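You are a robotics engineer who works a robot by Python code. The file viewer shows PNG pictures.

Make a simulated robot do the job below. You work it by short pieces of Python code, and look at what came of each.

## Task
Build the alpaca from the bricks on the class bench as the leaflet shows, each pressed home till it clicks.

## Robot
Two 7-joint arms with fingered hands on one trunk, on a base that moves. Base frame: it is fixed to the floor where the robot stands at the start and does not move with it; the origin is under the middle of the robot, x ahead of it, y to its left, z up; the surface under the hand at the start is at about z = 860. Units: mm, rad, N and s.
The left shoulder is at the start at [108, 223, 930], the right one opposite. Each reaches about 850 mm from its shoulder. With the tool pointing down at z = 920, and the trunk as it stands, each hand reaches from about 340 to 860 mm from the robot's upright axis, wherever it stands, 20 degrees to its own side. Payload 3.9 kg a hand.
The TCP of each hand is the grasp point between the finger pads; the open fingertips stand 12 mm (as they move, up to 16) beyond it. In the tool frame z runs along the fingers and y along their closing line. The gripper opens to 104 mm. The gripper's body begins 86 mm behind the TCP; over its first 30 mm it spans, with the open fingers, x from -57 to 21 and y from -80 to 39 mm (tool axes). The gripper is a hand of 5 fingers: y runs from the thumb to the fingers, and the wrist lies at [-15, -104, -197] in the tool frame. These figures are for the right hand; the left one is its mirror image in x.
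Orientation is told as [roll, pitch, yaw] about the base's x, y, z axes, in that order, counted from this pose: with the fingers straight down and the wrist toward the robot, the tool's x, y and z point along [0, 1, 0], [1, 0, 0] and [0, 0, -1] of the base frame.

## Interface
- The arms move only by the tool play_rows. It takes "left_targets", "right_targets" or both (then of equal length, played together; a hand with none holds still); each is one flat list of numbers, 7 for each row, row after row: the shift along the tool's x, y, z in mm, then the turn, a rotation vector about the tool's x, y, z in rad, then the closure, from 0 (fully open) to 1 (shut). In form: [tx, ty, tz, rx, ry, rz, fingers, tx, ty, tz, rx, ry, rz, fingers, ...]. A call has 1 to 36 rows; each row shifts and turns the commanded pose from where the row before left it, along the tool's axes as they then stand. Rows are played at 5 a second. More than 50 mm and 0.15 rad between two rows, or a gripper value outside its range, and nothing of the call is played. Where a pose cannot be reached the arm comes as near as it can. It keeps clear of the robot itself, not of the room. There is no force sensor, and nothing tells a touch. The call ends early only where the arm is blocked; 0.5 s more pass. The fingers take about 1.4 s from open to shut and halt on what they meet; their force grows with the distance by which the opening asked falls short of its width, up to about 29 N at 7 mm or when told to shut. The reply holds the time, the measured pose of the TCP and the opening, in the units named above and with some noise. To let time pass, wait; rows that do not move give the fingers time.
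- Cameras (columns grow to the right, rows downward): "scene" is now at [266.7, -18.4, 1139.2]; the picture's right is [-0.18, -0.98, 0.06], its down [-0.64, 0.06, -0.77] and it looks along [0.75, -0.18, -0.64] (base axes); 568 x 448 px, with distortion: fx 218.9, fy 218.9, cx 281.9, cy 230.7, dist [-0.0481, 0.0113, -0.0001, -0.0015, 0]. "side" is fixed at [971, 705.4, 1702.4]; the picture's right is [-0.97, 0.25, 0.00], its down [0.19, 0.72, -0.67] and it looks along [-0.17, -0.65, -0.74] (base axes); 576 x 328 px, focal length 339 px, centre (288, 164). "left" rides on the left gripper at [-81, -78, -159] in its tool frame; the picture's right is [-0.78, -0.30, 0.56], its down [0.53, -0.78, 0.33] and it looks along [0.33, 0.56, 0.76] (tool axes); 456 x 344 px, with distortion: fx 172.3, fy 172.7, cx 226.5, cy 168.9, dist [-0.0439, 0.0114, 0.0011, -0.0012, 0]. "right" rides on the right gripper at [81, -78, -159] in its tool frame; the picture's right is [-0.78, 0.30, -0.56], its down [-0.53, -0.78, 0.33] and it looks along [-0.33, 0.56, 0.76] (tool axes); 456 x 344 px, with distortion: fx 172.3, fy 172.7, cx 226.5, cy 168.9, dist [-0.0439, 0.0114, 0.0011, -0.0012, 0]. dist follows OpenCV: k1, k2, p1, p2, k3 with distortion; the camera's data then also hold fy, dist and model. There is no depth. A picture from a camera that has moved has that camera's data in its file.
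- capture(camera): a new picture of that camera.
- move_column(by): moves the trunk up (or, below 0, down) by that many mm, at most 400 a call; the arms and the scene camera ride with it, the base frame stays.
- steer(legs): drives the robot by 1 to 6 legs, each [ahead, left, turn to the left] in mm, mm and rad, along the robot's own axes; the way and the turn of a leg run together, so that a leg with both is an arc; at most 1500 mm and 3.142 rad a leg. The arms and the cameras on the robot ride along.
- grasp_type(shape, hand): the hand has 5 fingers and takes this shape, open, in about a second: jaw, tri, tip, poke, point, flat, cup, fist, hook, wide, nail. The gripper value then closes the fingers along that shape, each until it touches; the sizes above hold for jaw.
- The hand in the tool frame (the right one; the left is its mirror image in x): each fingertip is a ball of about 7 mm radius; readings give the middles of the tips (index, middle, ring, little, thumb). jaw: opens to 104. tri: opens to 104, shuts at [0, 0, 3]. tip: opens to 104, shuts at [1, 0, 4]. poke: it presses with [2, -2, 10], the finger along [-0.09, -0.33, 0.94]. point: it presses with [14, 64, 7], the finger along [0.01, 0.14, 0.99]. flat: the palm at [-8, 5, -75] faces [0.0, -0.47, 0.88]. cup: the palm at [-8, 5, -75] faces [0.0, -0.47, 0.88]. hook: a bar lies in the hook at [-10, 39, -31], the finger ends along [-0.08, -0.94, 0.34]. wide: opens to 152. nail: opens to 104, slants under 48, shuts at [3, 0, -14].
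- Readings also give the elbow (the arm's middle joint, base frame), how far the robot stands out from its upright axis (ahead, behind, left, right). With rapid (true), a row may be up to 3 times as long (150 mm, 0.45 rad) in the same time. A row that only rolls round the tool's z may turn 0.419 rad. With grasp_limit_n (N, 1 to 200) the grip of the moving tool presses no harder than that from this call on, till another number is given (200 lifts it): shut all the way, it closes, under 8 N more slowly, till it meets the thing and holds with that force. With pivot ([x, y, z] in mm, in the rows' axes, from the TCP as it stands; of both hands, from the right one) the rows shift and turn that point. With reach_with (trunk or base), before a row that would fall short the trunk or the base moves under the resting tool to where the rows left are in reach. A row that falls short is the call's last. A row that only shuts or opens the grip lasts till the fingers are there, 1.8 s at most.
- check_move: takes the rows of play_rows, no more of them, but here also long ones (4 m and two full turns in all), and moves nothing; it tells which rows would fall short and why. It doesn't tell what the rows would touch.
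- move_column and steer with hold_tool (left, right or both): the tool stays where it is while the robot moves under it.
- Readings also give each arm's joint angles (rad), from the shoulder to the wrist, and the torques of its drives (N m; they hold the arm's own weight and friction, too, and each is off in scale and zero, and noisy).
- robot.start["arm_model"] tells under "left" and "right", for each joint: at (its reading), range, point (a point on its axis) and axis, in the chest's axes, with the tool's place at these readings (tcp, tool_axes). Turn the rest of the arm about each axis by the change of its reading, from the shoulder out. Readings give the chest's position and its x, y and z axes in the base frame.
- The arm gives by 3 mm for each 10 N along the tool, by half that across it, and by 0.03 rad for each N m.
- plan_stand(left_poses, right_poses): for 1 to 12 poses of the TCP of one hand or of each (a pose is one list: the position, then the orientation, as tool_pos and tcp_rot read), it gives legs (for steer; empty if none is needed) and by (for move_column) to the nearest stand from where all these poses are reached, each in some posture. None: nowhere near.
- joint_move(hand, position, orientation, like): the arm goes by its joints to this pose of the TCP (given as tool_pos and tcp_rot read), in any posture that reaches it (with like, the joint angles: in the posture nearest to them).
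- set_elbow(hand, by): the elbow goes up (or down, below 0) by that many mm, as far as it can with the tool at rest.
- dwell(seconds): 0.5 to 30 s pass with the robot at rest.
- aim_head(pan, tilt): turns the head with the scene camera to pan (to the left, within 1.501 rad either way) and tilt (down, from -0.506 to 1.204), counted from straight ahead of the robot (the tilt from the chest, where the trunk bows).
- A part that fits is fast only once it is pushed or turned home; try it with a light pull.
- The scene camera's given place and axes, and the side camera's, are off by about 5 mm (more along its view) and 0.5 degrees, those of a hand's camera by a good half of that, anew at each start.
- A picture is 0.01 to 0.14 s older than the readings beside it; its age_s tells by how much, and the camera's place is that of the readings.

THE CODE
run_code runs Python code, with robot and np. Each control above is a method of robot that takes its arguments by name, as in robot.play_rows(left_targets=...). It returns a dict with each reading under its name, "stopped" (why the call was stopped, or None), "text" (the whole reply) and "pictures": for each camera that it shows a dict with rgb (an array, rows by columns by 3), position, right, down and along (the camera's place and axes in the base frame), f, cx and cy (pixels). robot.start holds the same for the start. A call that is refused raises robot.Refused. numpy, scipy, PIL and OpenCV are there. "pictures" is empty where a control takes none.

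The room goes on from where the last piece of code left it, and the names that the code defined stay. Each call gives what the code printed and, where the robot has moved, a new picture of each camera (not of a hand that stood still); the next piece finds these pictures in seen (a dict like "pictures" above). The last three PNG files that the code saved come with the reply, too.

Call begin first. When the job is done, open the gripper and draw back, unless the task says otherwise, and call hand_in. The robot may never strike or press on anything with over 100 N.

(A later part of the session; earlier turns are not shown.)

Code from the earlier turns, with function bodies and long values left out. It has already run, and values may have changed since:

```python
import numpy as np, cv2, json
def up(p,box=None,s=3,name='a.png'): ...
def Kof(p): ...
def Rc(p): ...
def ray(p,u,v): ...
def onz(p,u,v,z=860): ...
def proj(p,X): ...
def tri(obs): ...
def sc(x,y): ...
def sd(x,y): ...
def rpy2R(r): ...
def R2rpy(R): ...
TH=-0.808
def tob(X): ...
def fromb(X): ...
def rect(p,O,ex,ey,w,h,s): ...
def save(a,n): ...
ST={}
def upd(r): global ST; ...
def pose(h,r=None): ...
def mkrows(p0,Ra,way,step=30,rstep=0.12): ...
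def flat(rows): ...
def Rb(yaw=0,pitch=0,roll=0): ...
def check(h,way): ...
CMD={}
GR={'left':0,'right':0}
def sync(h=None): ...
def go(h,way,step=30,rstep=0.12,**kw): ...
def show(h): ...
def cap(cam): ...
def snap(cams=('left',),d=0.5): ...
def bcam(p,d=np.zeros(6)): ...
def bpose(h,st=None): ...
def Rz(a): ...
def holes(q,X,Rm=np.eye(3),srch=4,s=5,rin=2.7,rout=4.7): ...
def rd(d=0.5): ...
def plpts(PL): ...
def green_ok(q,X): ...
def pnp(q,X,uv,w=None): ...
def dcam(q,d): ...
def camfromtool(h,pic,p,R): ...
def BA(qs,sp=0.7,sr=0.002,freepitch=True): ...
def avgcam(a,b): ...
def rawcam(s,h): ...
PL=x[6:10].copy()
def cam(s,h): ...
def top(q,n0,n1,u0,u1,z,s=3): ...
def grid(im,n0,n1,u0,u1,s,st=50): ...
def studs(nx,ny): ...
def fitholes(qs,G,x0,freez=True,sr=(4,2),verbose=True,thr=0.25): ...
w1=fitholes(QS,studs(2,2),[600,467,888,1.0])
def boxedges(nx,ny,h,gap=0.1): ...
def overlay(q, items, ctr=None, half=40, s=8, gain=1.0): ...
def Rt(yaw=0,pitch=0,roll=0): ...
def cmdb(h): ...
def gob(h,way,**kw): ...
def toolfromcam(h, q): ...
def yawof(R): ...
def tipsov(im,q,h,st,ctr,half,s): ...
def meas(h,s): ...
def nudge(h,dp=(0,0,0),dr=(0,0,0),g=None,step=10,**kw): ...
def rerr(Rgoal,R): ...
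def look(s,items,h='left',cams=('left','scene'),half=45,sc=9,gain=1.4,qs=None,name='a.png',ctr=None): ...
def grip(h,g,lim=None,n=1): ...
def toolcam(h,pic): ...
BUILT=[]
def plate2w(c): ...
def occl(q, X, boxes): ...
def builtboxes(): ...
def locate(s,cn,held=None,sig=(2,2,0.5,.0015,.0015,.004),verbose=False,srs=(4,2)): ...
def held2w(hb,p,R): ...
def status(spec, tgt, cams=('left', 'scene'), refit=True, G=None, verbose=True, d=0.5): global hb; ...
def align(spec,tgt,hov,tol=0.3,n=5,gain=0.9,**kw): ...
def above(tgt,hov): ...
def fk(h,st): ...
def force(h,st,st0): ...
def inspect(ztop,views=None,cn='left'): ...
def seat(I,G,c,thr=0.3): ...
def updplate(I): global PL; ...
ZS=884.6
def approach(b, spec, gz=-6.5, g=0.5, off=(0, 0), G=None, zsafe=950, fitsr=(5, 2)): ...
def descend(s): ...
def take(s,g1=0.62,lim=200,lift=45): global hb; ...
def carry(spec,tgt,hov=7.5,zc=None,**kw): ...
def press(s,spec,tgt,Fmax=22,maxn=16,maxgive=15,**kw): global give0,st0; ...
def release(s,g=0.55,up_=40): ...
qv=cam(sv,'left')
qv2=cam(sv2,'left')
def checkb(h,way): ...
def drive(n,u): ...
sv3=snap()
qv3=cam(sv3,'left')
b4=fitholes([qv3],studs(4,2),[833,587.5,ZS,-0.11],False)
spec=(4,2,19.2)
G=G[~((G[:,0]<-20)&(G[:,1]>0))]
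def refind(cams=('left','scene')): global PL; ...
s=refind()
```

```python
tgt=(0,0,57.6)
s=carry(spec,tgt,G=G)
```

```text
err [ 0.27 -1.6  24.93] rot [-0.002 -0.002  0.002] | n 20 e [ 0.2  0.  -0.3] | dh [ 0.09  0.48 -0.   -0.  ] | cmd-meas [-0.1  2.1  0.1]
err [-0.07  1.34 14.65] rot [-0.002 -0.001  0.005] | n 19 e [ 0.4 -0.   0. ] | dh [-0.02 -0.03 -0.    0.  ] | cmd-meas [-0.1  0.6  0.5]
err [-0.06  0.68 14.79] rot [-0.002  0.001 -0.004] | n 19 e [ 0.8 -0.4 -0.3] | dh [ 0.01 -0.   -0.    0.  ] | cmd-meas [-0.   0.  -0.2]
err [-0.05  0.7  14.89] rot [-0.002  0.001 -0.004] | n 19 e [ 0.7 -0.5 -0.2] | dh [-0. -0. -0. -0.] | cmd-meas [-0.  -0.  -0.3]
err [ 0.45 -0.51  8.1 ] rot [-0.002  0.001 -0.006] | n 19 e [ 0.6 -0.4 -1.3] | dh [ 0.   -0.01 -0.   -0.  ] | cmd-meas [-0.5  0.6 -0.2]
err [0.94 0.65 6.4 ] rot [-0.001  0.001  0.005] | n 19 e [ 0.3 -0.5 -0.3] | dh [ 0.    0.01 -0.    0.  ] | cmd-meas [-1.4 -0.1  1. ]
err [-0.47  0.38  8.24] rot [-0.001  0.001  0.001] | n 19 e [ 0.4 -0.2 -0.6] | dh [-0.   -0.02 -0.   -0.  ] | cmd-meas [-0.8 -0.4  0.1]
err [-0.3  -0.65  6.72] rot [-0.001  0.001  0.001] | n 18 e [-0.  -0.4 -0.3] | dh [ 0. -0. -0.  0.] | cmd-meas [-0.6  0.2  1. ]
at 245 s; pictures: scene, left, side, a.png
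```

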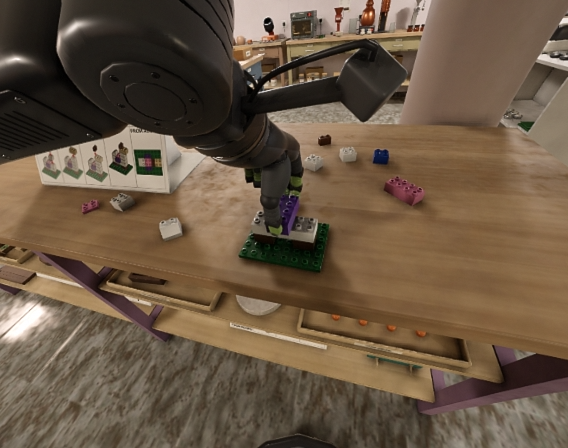

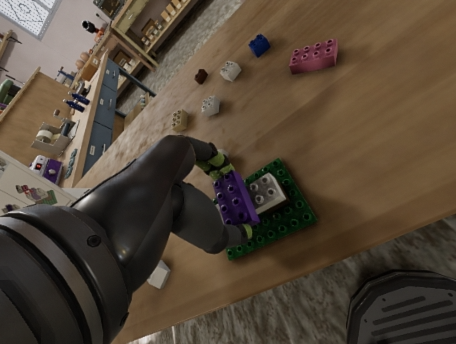

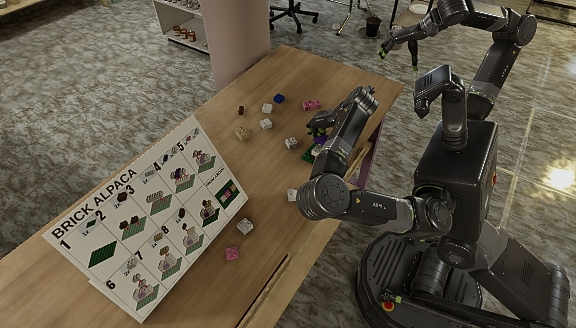

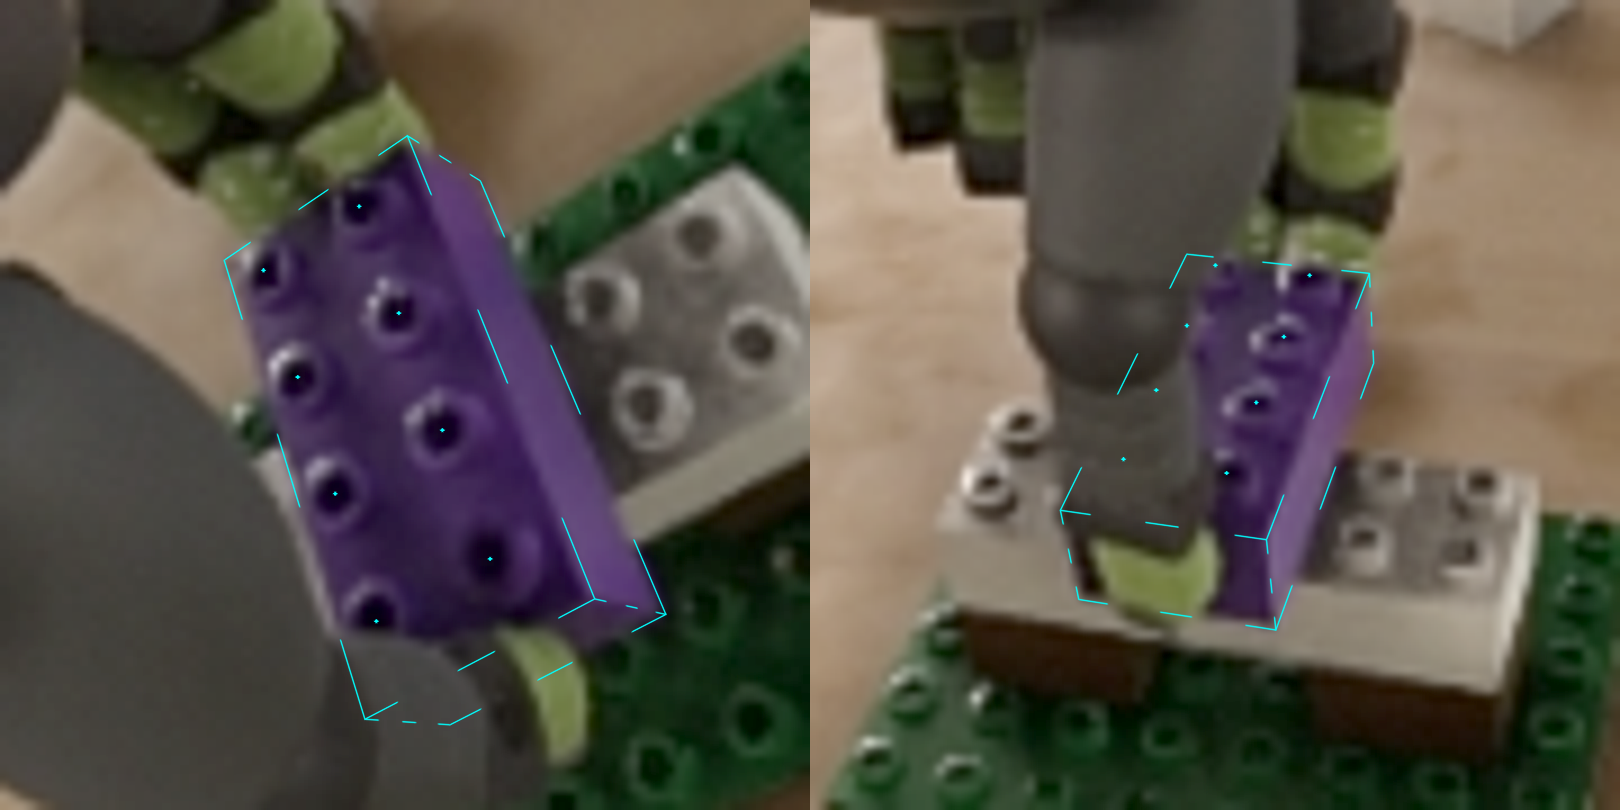

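```python
s=press(s,spec,tgt,Fmax=21,G=G)
```

```text
err [0.22 0.37 5.41] rot [-0.002  0.001  0.001] F [0.  0.1 0.3] give 0.2 hb [ 0.96  0.18  7.76 -0.  ]
err [-0.11  0.17  4.75] rot [-0.002  0.002 -0.   ] F [-0.2 -0.1  0. ] give 1.0 hb [ 0.96  0.19  7.76 -0.  ]
err [ 0.22 -0.06  3.96] rot [-0.002  0.     0.   ] F [0.2 0.6 0.5] give 1.7 hb [ 0.96  0.21  7.76 -0.  ]
err [0.26 0.02 3.56] rot [-0.001 -0.001  0.001] F [0.5 0.  3.7] give 2.8 hb [ 1.11  0.31  7.76 -0.  ]
err [0.38 0.21 3.12] rot [-0.004 -0.002 -0.001] F [-1.6 -0.2  6.5] give 3.9 hb [ 1.01  0.31  7.76 -0.  ]
err [0.43 0.38 1.  ] rot [-0.004 -0.004 -0.003] F [-1.3  0.1  7.5] give 4.0 hb [ 1.06  0.38  7.76 -0.  ]
err [ 0.48 -0.08 -0.12] rot [-0.003 -0.003 -0.003] F [-0.4  1.6  8. ] give 5.0 hb [ 1.09  0.46  7.76 -0.01]
err [ 0.64  0.15 -0.42] rot [-0.003 -0.006  0.002] F [-0.   1.2 10.7] give 7.0 hb [ 1.33  0.58  7.76 -0.  ]
err [ 0.79  0.43 -0.84] rot [-0.005 -0.008 -0.001] F [-1.3  2.7 15.5] give 8.7 hb [ 1.49  0.98  7.76 -0.01]
err [ 0.86  0.68 -1.33] rot [-0.006 -0.008  0.004] F [-0.6  3.1 18.3] give 10.4 hb [ 1.48  1.21  7.76 -0.  ]
err [ 0.89  0.78 -1.4 ] rot [-0.006 -0.009  0.004] F [-0.8  3.6 20.9] give 12.6 hb [ 1.52  1.33  7.76 -0.  ]
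err [ 1.36  1.   -2.24] rot [-0.006 -0.012  0.001] F [-0.4  4.  25.8] give 13.9 hb [ 1.91  1.51  7.76 -0.  ]
at 257 s; pictures: scene, left, side, a.png
```

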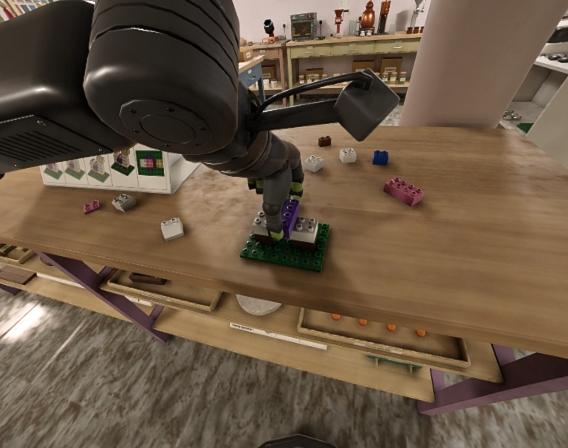

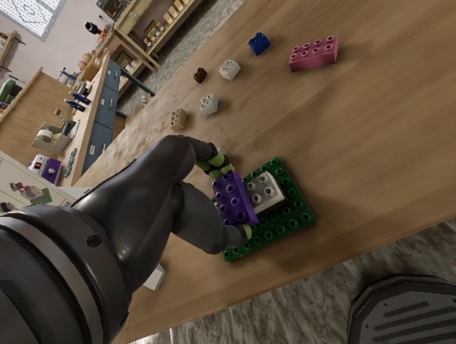

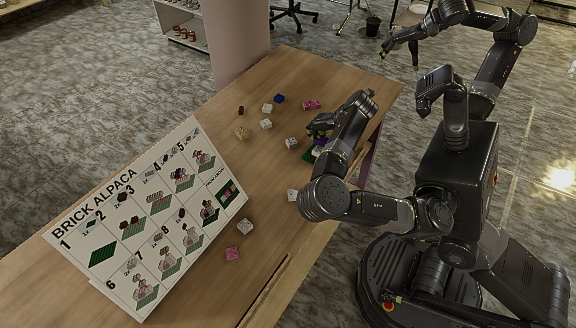

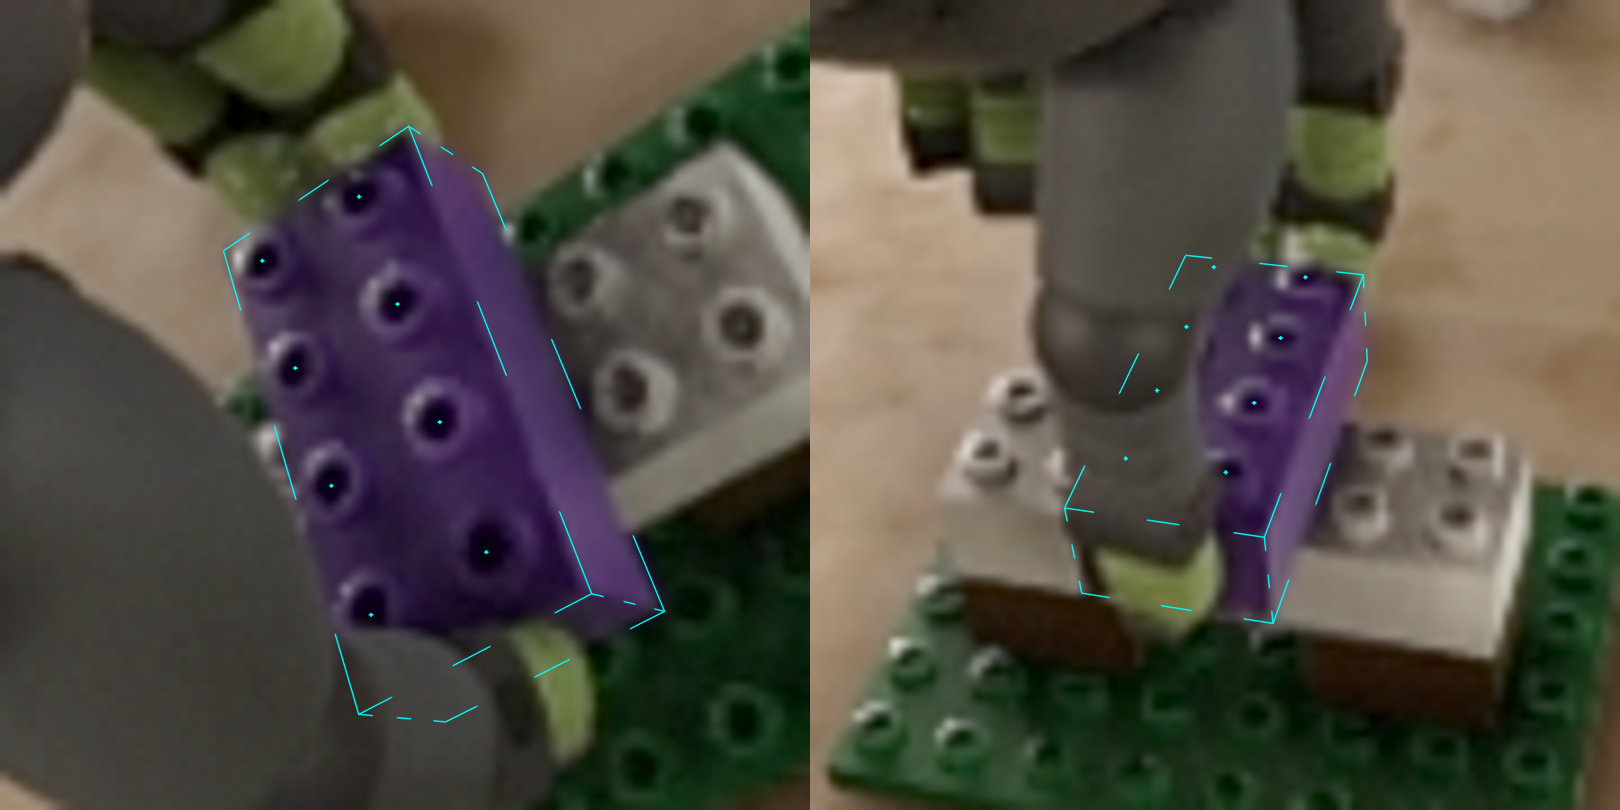

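```python
release(s,g=0.2); BUILT.append((4,2,19.2,0,0,57.6))
I=inspect(57.6); seat(I,studs(2,2),(16,0,57.6)); seat(I,studs(2,2),(-16,0,57.6)); updplate(I)
spec=(2,2,19.2); G=studs(2,2)
s=approach(np.r_[w1[:2],ZS,w1[3]-np.pi/2],spec,off=(0,2.5),zsafe=975); s=descend(s)
```

```text
left studs 21 inl 19 e [2.851 0.757 0.18 ] [0.173 0.882 0.934]
left studs 20 inl 20 e [ 1.387  1.58  -0.655] [-0.168  0.278  0.551]
left studs 19 inl 19 e [ 2.389  0.612 -0.148] [-0.313  0.83   2.324]
scene studs 16 inl 16 e [ 2.305  0.497 -0.317] [ 0.126 -0.648  2.31 ]
seat (16, 0, 57.6) [ 0.54  0.08 -0.21] -0.004
seat (-16, 0, 57.6) [ 0.52  0.11 -0.19] -0.001
plate [491.552 443.71  871.838  -0.054] moved [-2.2 -0.9] -0.002
fit [602.738 468.721 884.6    -0.597] n 4 med res 0.09
fit [602.877 468.626 884.6    -0.602] n 4 med res 0.03
over [ 4.8 -0.2 24.6] [-0.006 -0.    -0.601]
at [-2.5  3.5  1.7] [0.006 0.001 0.011]
at [-1.9  0.2  1.6] [0.007 0.002 0.018]
at [ 0.3 -0.8 -0.9] [0.006 0.002 0.005]
at 277 s; pictures: scene, left, side, a.png
```

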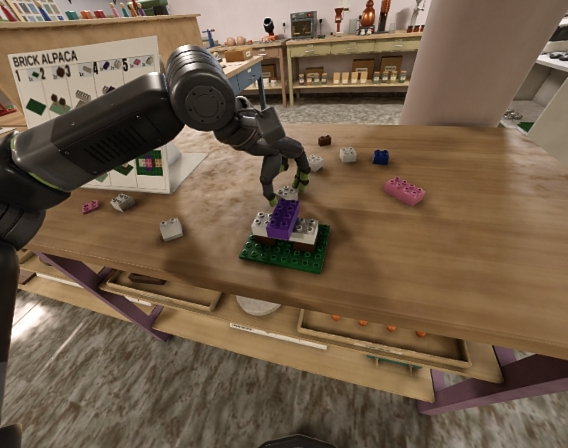

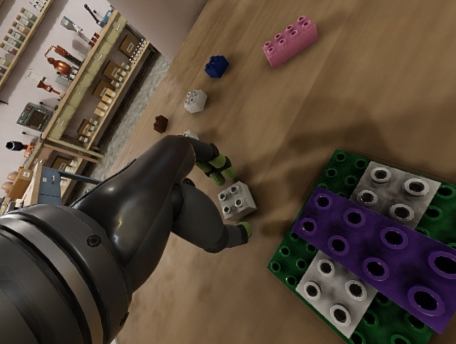

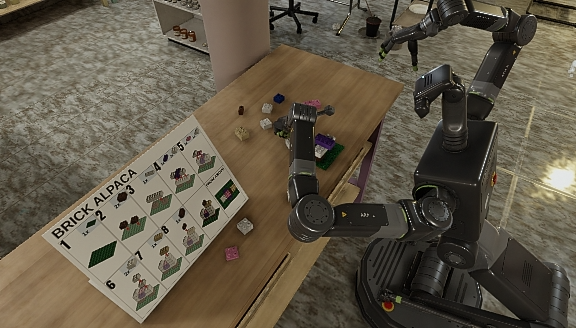

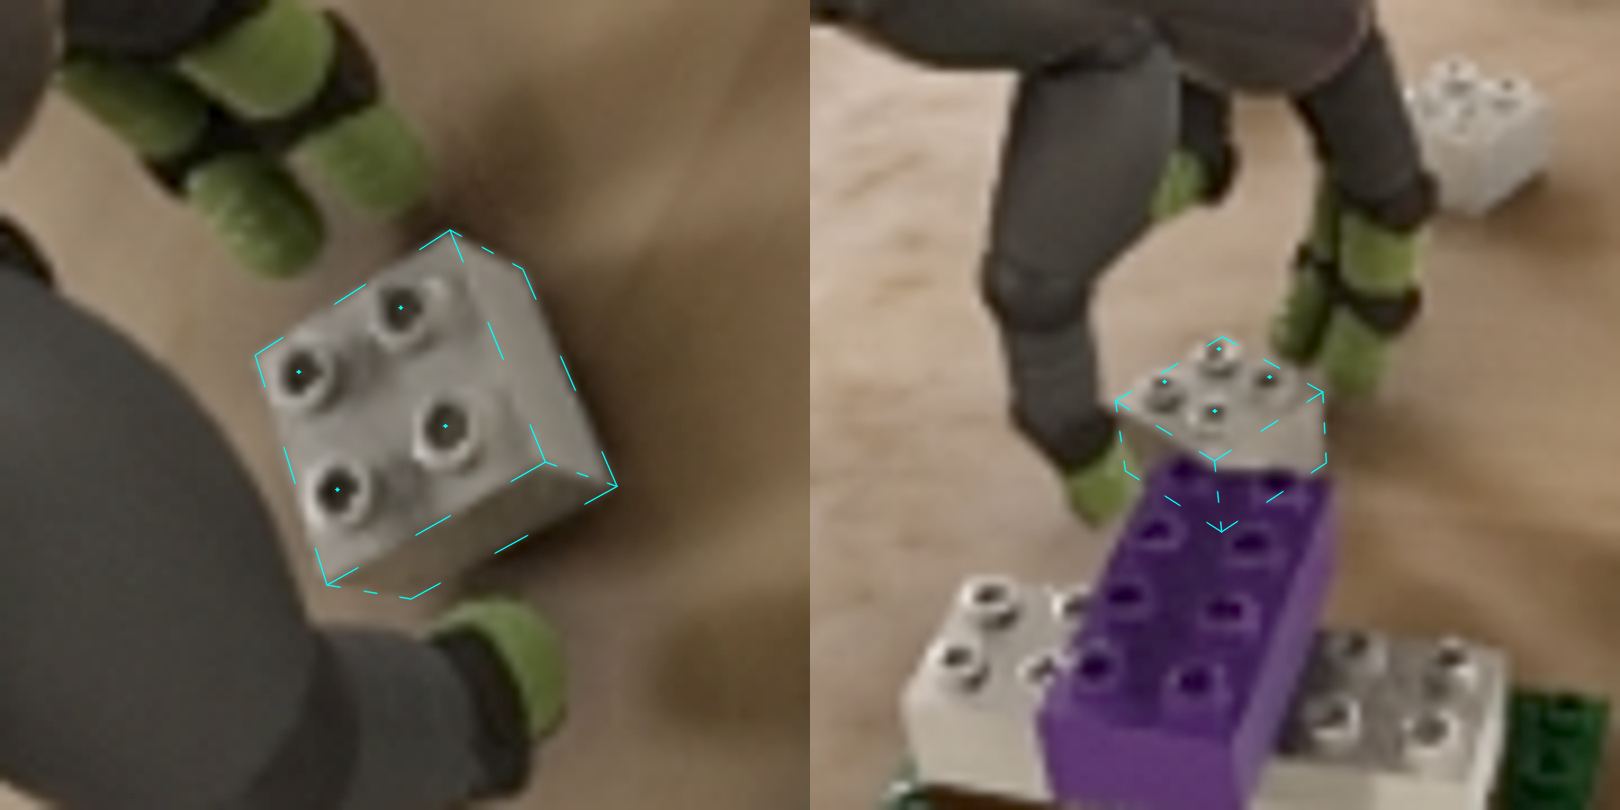

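```python
take(s,lift=80)
def carry2(spec,tgt,bias,stages=((28,1.0),(14,0.8),(7.5,0.1)),zc=None,**kw):
    t=lambda k:np.array(tgt,float)+k*np.r_[bias,0]
    pa,Ra=above(t(1),stages[0][0]+8); p0,R0_=cmdb('left'); z=max(pa[2],p0[2],zc or 0)
    gob('left',[(np.r_[p0[:2],z],R0_,1),(np.r_[pa[:2],z],Ra,1),(pa,Ra,1)],step=20,rstep=0.08)
    for j,(hov,k) in enumerate(stages):
        last=j==len(stages)-1; print('stage',hov)
        s=align(spec,t(k),hov,tol=0.4 if last else 0.8,n=5 if last else 3,gain=0.9 if not last else 0.75,**kw)
    look(s,[s['item']],qs=s['qs']); return s
tgt=(0.3,32.1,57.6)
s=carry2(spec,tgt,(0,2.5),zc=965)
```

```text
hb [-0.701 -1.966  7.369 -0.005]
fit [-0.213 -1.959  7.369  0.005] n 4 med res 0.02
fit [-0.142 -1.761  7.369 -0.029] n 4 med res 0.06
fit [ 0.113 -2.011  7.369 -0.014] n 4 med res 0.07
22.9 [[-9.6, 20.0, 3.6], [9.0, 20.4, 4.8], [25.3, -4.5, -65.4], [37.7, -4.6, -69.7], [-0.1, -20.0, 2.9]]
stage 28
err [21.47 -0.12 29.88] rot [-0.026  0.077 -0.164] | n 16 e [ 0.1 -0.5 -0.1] | dh [-0.05 -0.05 -0.    0.  ] | cmd-meas [-21.2   1.4   6.2]
err [ 4.78  2.12 31.6 ] rot [-0.006  0.012  0.039] | n 19 e [-0.1 -0.6 -0.7] | dh [ 0.29 -0.09  0.    0.06] | cmd-meas [-23.9  -0.8   2.7]
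err [-0.05  1.97 28.59] rot [-0.003 -0.004 -0.025] | n 19 e [-0.2 -0.8 -0.1] | dh [ 0.08  0.55 -0.   -0.03] | cmd-meas [-23.5  -2.1   2.5]
stage 14
err [-0.    2.32 28.54] rot [-0.002 -0.003 -0.023] | n 19 e [-0.2 -0.8 -0.2] | dh [0.01 0.   0.   0.  ] | cmd-meas [-23.5  -1.9   2.5]
err [-3.49  0.38 15.75] rot [-0.001 -0.003 -0.024] | n 18 e [ 0.  -0.1 -0.2] | dh [-0.4   0.5   0.   -0.02] | cmd-meas [-20.4  -1.7   2.2]
err [ 0.14 -1.19 14.58] rot [-0.    -0.001 -0.008] | n 19 e [-0.4 -0.8 -0.2] | dh [-0.01  0.    0.   -0.  ] | cmd-meas [-20.8  -0.5   1.8]
stage 7.5
err [ 0.14  0.73 14.58] rot [-0.    -0.001 -0.034] | n 19 e [-0.4 -0.9 -0.3] | dh [ 0.02  0.11  0.   -0.03] | cmd-meas [-20.8  -0.6   1.8]
err [0.26 0.46 9.37] rot [-0.002 -0.001 -0.054] | n 19 e [-0.8 -0.1 -0.1] | dh [ 0.16  0.39  0.   -0.05] | cmd-meas [-20.8  -0.4   1.7]
err [-0.16  0.77  6.68] rot [0.001 0.003 0.008] | n 18 e [ 0.1  0.6 -0.2] | dh [-0.13 -0.66  0.    0.02] | cmd-meas [-20.7  -1.8   3. ]
err [-0.67  0.83  6.24] rot [ 0.003 -0.005  0.095] | n 18 e [-1.   1.6 -0.4] | dh [-0.36 -1.21  0.    0.1 ] | cmd-meas [-20.5  -3.7   4.1]
err [0.07 0.45 7.5 ] rot [0.003 0.004 0.   ] | n 19 e [-0.9  0.7 -0.3] | dh [ 0.14  0.55 -0.   -0.03] | cmd-meas [-20.7  -3.3   3.7]
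at 298 s; pictures: scene, left, side, b.png, a.png
```

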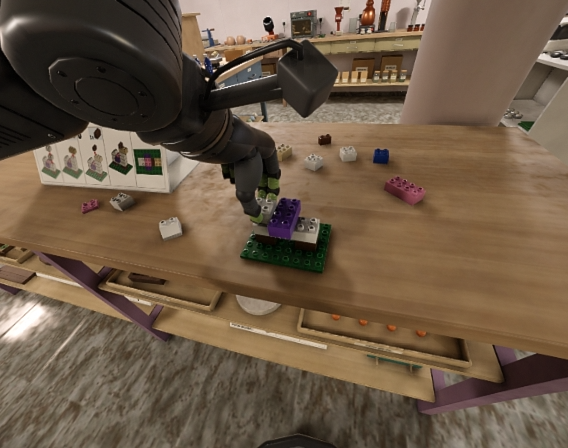

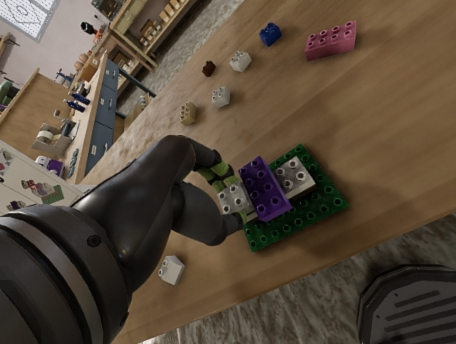

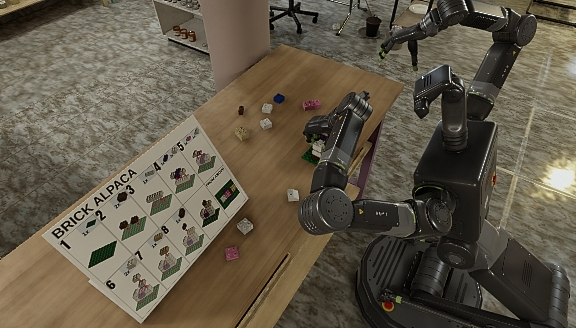

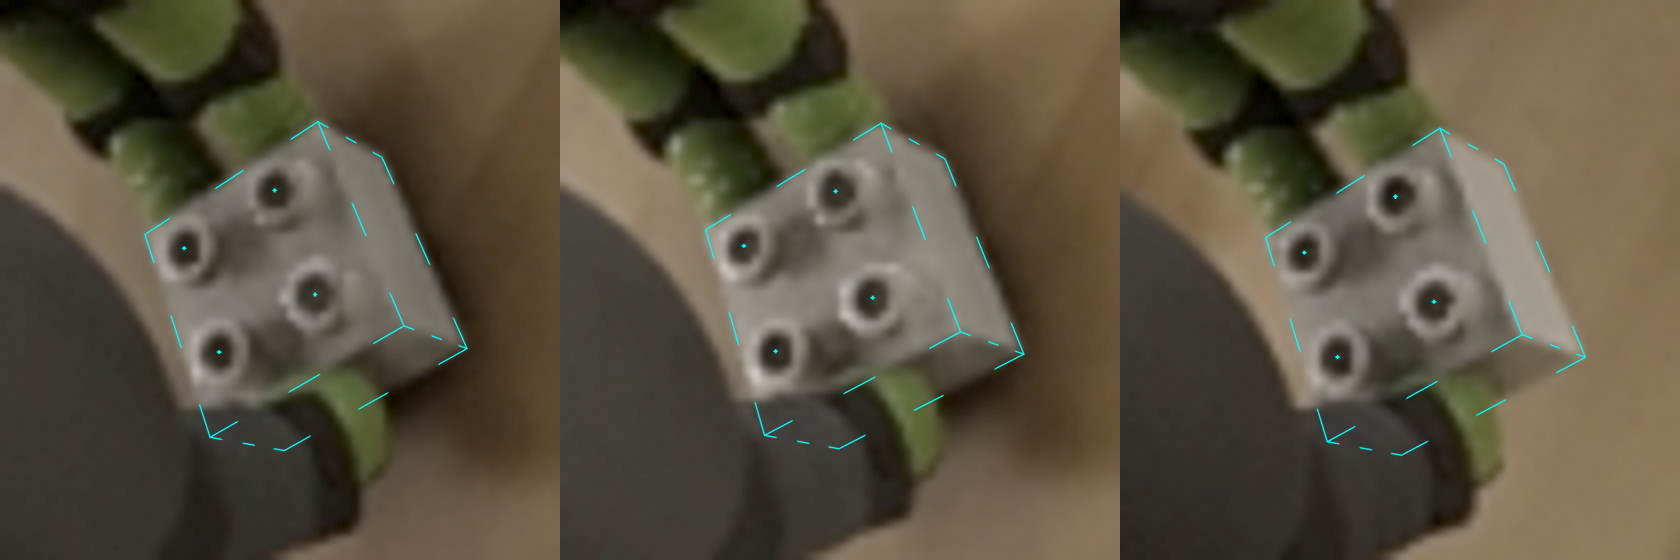

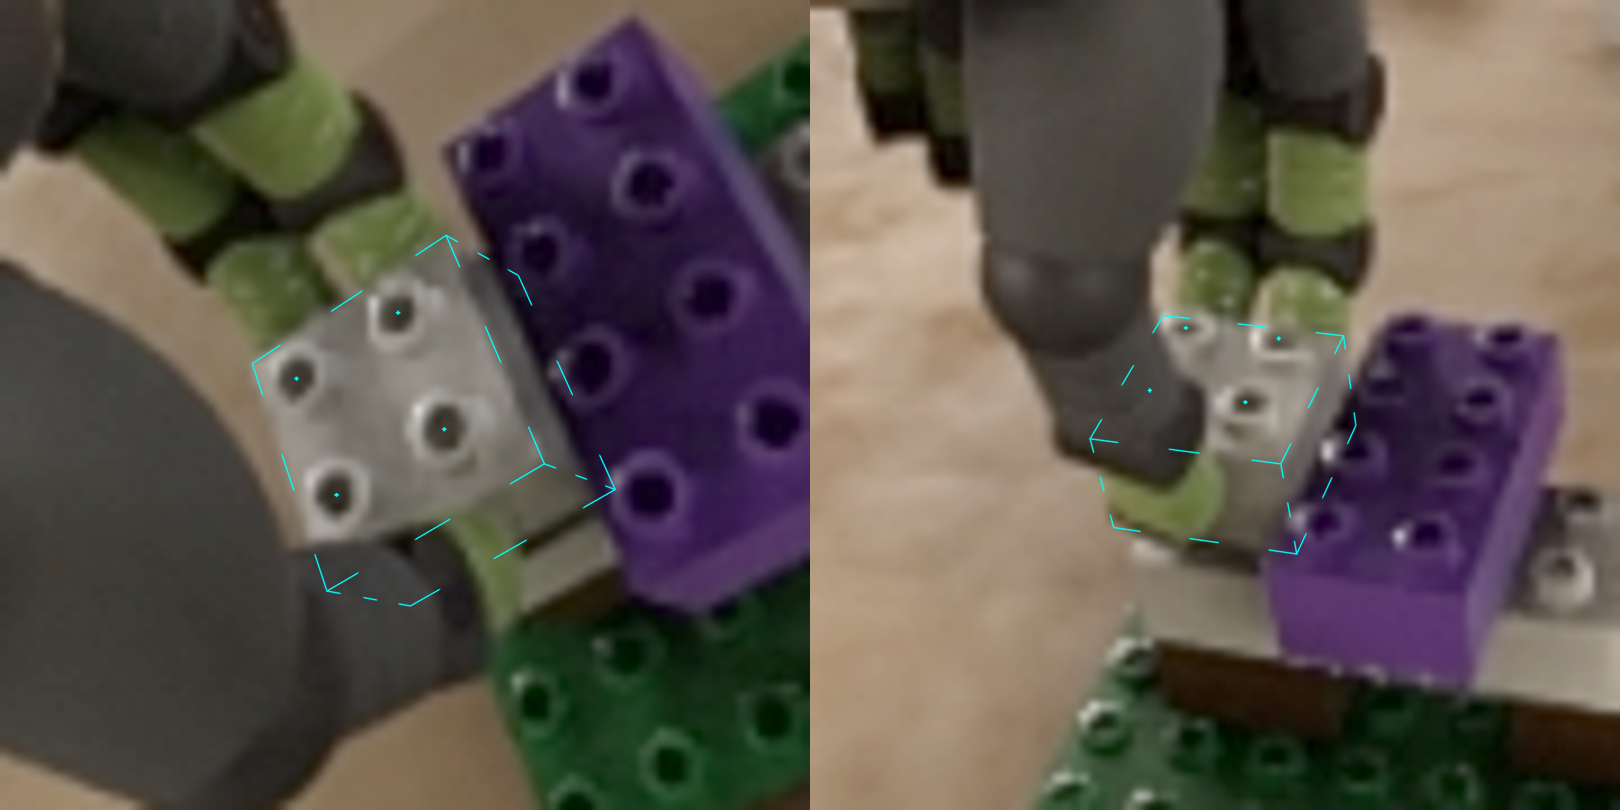

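```python
def go(h,way,step=30,rstep=0.12,**kw):
    p,R=CMD[h]; way=[tuple(w) for w in way]; rows=mkrows(p,R,way,step,rstep); r=None
    for i in range(0,len(rows),36):
        r=upd(robot.play_rows(**{h+'_targets':flat(rows[i:i+36])},**kw))
        extra=[l for l in r['text'].split('\n') if any(k in l for k in('short','block','stopp','backed'))]
        if r.get('stopped') or extra:
            print('!!',extra); sync(h); GR[h]=way[-1][2]; raise RuntimeError('move ended early')
    CMD[h]=(np.array(way[-1][0],float),way[-1][1]); GR[h]=way[-1][2]
    return r
sync('left')
grip('left',1.0,15,3); print(ST['left_opening'],ST['left_fingertips'],ST['left_joint angles'])
s=align(spec,(0.3,32.3,57.6),7.0,tol=0.4,n=5,gain=0.75)
look(s,[s['item']],qs=s['qs'])
```

```text
24.0 [[-8.9, 20.2, 3.8], [8.6, 21.2, 4.5], [25.3, -4.5, -65.4], [37.7, -4.6, -69.7], [1.8, -20.9, 3.1]] [2.536, 0.766, -1.532, 2.103, 1.564, -1.56, 1.281]
err [0.1  1.08 7.65] rot [ 0.003  0.004 -0.062] | n 19 e [-0.9  0.7 -0.2] | dh [ 0.06  0.53 -0.   -0.06] | cmd-meas [ 0.7 -0.3  0.6]
err [ 0.2  -0.18  7.38] rot [ 0.002 -0.002  0.018] | n 19 e [0.5 2.8 0.4] | dh [ 0.07 -0.55  0.    0.03] | cmd-meas [ 0.6 -0.4  0.4]
err [-0.09  0.2   5.87] rot [ 0.001 -0.001  0.017] | n 18 e [-1.2  2.2  0.4] | dh [-0.02 -0.1   0.    0.01] | cmd-meas [ 0.7 -0.7  1.6]
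err [-0.51  0.23  6.69] rot [0.003 0.    0.008] | n 19 e [-0.3  2.3 -0.5] | dh [-0.    0.02  0.    0.  ] | cmd-meas [ 1.2 -0.9  1.6]
err [-0.5  -0.16  7.67] rot [ 0.003  0.001 -0.002] | n 19 e [-0.7  2.7 -0.1] | dh [ 0.01 -0.01  0.    0.  ] | cmd-meas [ 1.6 -0.7  0.9]
at 304 s; pictures: scene, left, side, a.png
```

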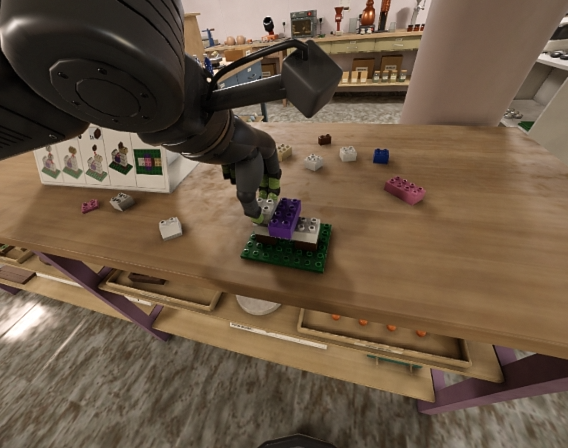

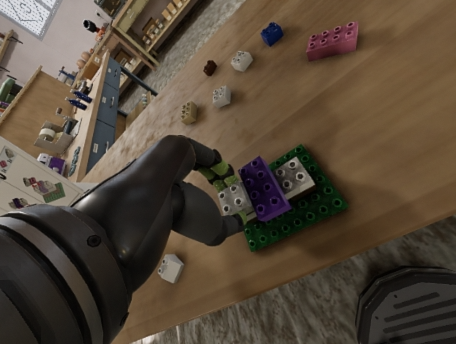

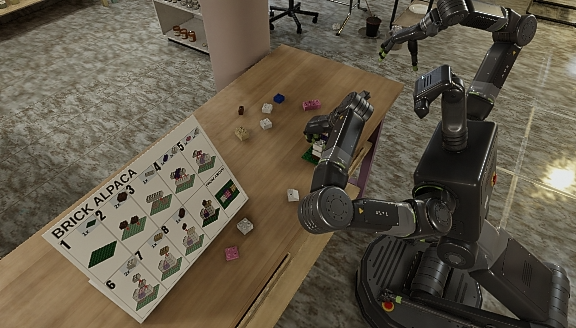

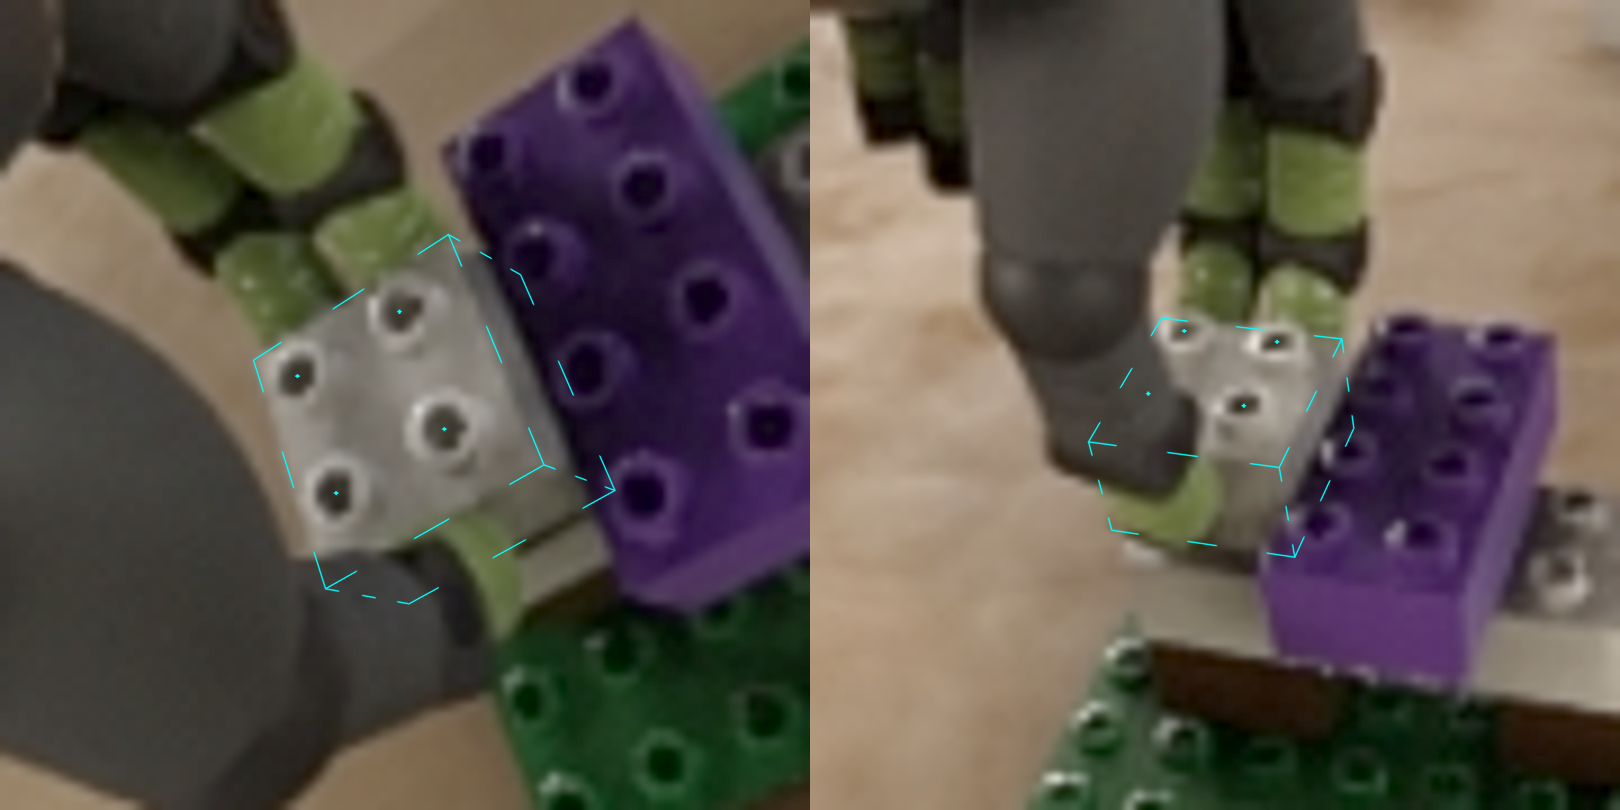

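```python
s=press(s,spec,tgt,Fmax=20)
```

```text
err [ 0.49 -0.22  6.55] rot [ 0.004  0.001 -0.001] F [-0.1  0.3 -0.1] give 0.4 hb [-0.02 -2.04  7.37 -0.  ]
err [0.05 0.39 5.23] rot [ 0.003  0.001 -0.002] F [-0.3  0.2  0.1] give 0.6 hb [-0.01 -2.03  7.37 -0.  ]
err [-0.2   0.87  4.23] rot [ 0.003  0.001 -0.002] F [-0.   0.4  0.7] give 1.1 hb [-0.02 -2.04  7.37 -0.  ]
err [ 0.85 -0.08  3.29] rot [ 0.003  0.    -0.02 ] F [-0.1  1.   2.7] give 1.6 hb [ 0.03 -1.56  7.37 -0.02]
err [ 0.77 -0.27  2.67] rot [ 0.003 -0.002 -0.014] F [-1.1  1.2  5. ] give 2.5 hb [ 0.03 -1.58  7.37 -0.01]
err [ 0.83 -0.06  2.05] rot [ 0.001 -0.005 -0.014] F [-0.4  1.6  7. ] give 3.4 hb [ 0.21 -1.39  7.37 -0.02]
err [ 0.81 -0.08  1.4 ] rot [ 0.001 -0.008 -0.016] F [-0.3  0.8  9.1] give 4.9 hb [ 0.31 -1.68  7.37 -0.02]
err [ 0.84  0.27 -1.02] rot [ 0.001 -0.008 -0.003] F [-0.8  2.1 10.3] give 4.7 hb [ 0.25 -1.32  7.37 -0.01]
err [ 0.86  0.72 -1.36] rot [-0.    -0.009  0.003] F [-1.7  2.4 13.3] give 6.6 hb [ 0.27 -0.97  7.37  0.  ]
err [ 1.16  1.14 -1.98] rot [-0.002 -0.011 -0.   ] F [-1.   3.1 15.7] give 8.1 hb [ 0.48 -0.7   7.37 -0.  ]
err [ 1.18  1.17 -2.28] rot [-0.001 -0.014 -0.008] F [-0.1  3.8 18.2] give 10.0 hb [ 0.91 -0.61  7.37 -0.01]
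err [ 1.65  1.5  -2.9 ] rot [-0.002 -0.014 -0.001] F [-1.1  4.8 21.1] give 11.6 hb [ 0.98  0.04  7.37 -0.01]
at 316 s; pictures: scene, left, side, a.png
```

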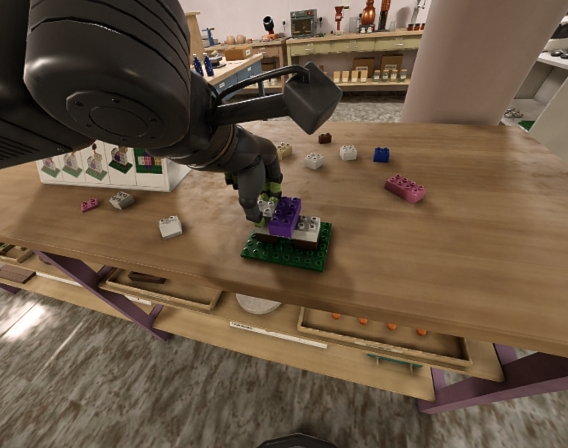

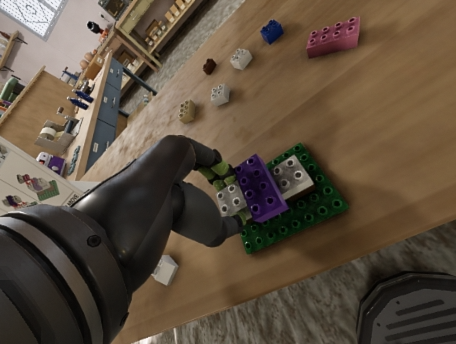

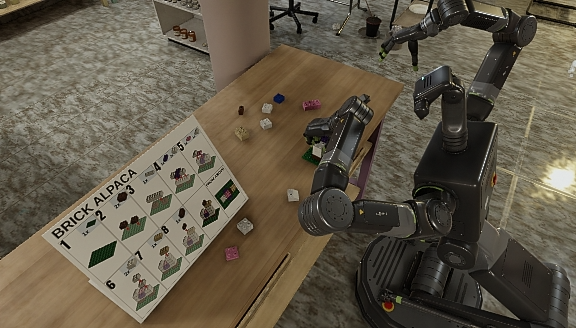

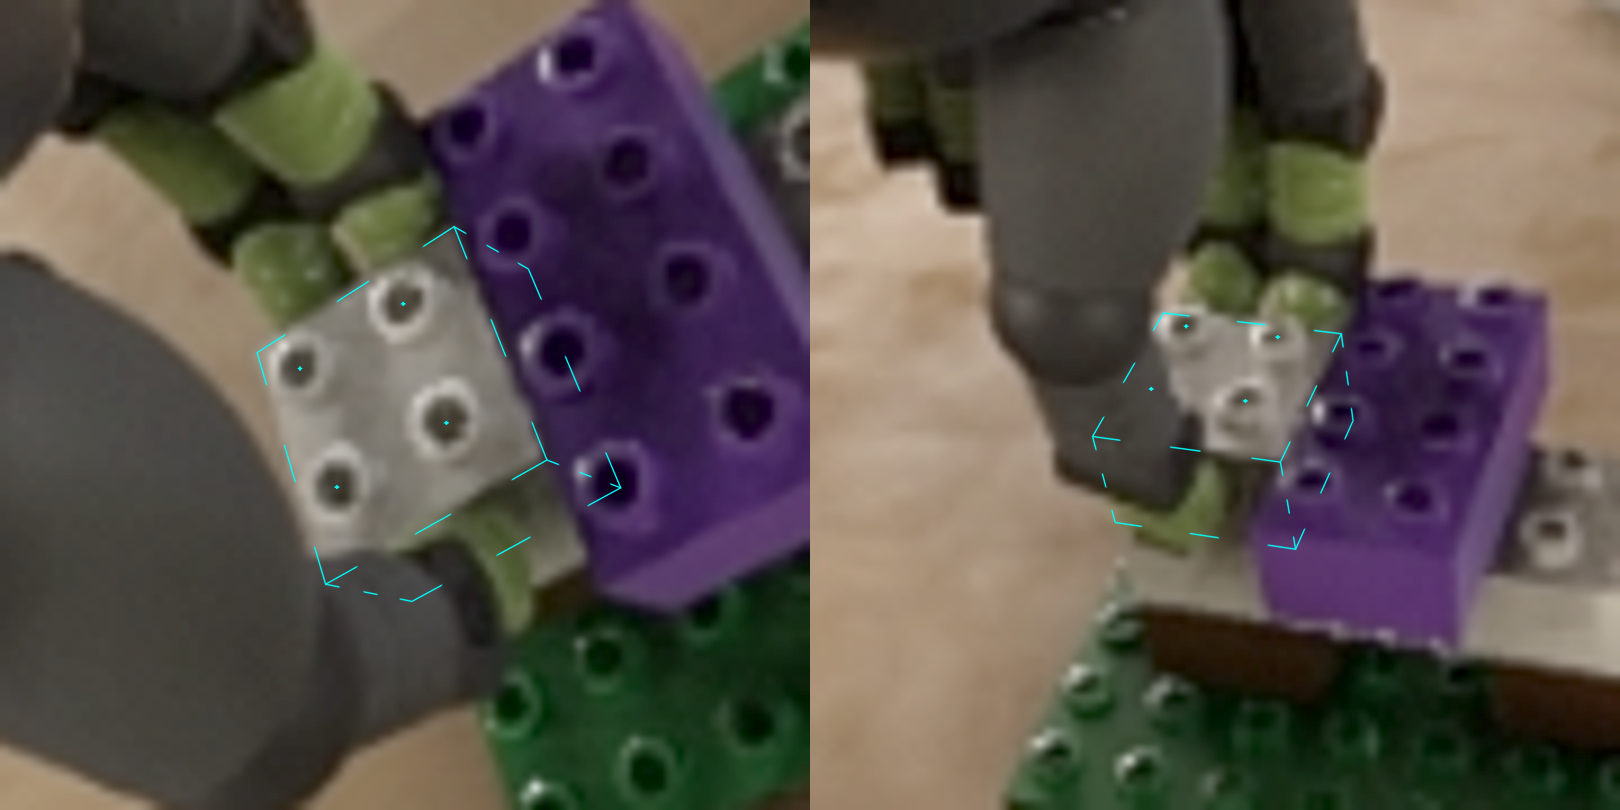

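```python
release(s); BUILT.append((2,2,19.2,0,32,57.6))
I=inspect(57.6,views=[(0,0,0,[-50,0,40]),(0.5,-0.3,0,[-50,40,50])]); seat(I,studs(2,2),(0,32,57.6)); seat(I,studs(2,2),(0,0,57.6)); updplate(I)
w2=fitholes([qv,qv2],studs(2,2),[734,433,ZS,-0.48],False)
s=approach(w2,spec,off=(0,-2.5),zsafe=975); s=descend(s)
```

```text
left studs 16 inl 16 e [ 0.789  3.32  -0.037] [-0.072  0.229 -4.098]
!! ["left hand out of reach, approached as far as the arm can: row 4 (row 4: the arm would meet the robot's body; short by 6.0 mm and 0.052 rad)"]
Traceback (most recent call last):
  File "code42", line 3, in <module>
    I=inspect(57.6,views=[(0,0,0,[-50,0,40]),(0.5,-0.3,0,[-50,40,50])]); seat(I,studs(2,2),(0,32,57.6)); seat(I,studs(2,2),(0,0,57.6)); updplate(I)
  File "code24", line 11, in inspect
    gob('left',[(p,R,GR['left'])]); s=snap(('left',)); s['q']=locate(s,'left',sig=(3,3,.6,.0015,.0015,.01),verbose=True)[0]; out.append(s)
    ~~~^^^^^^^^^^^^^^^^^^^^^^^^^^^
  File "code17", line 5, in gob
    def gob(h,way,**kw): return go(h,[(fromb(w[0]),B@w[1])+tuple(w[2:]) for w in way],**kw)
                                ~~^^^^^^^^^^^^^^^^^^^^^^^^^^^^^^^^^^^^^^^^^^^^^^^^^^^^^^^^^
  File "code40", line 8, in go
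    print('!!',extra); sync(h); GR[h]=way[-1][2]; raise RuntimeError('move ended early')
                                                  ^^^^^^^^^^^^^^^^^^^^^^^^^^^^^^^^^^^^^^
RuntimeError: move ended early
at 323 s; pictures: scene, left, side
```

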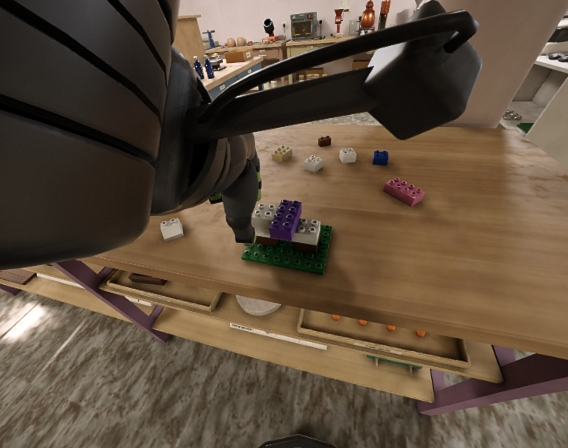

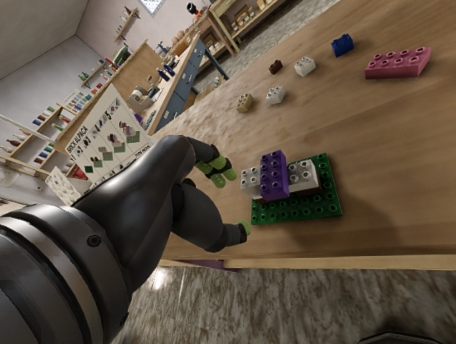

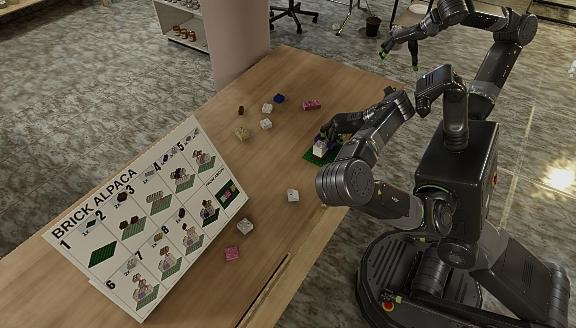

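```python
V2=[(0,0,0,[-50,-10,40]),(-0.3,0,0.0,[-100,30,40])]
I=inspect(57.6,views=V2); seat(I,studs(2,2),(0,32,57.6)); seat(I,studs(2,2),(0,0,57.6)); updplate(I)
w2=fitholes([qv,qv2],studs(2,2),[734,433,ZS,-0.48],False)
s=approach(w2,spec,off=(0,-2.5),zsafe=975); s=descend(s)
```

```text
left studs 19 inl 18 e [1.484 3.588 0.249] [ 0.113  0.458 -3.514]
left studs 18 inl 18 e [1.422 3.197 0.191] [-0.491  0.376 -1.573]
scene studs 17 inl 17 e [ 1.169  3.442 -0.646] [-0.086  0.095 -5.964]
seat (0, 32, 57.6) [ 0.74  0.   -0.28] -0.001
seat (0, 0, 57.6) [ 0.71  0.02 -0.32] -0.004
plate [490.224 440.312 871.838  -0.05 ] moved [-1.3 -3.4] 0.004
fit [734.317 432.808 884.6    -0.49 ] n 8 med res 0.05
fit [734.204 432.787 884.6    -0.49 ] n 4 med res 0.01
fit [735.24  432.584 884.6    -0.484] n 4 med res 0.02
over [-1.8  1.1 26.2] [ 0.002  0.002 -0.488]
at [-0.2  1.   1.9] [ 0.001  0.002 -0.003]
at [-0.6 -0.   1.2] [ 0.002  0.003 -0.001]
at [ 1.2 -0.3 -1.2] [ 0.001  0.003 -0.012]
at 337 s; pictures: scene, left, side, a.png
```

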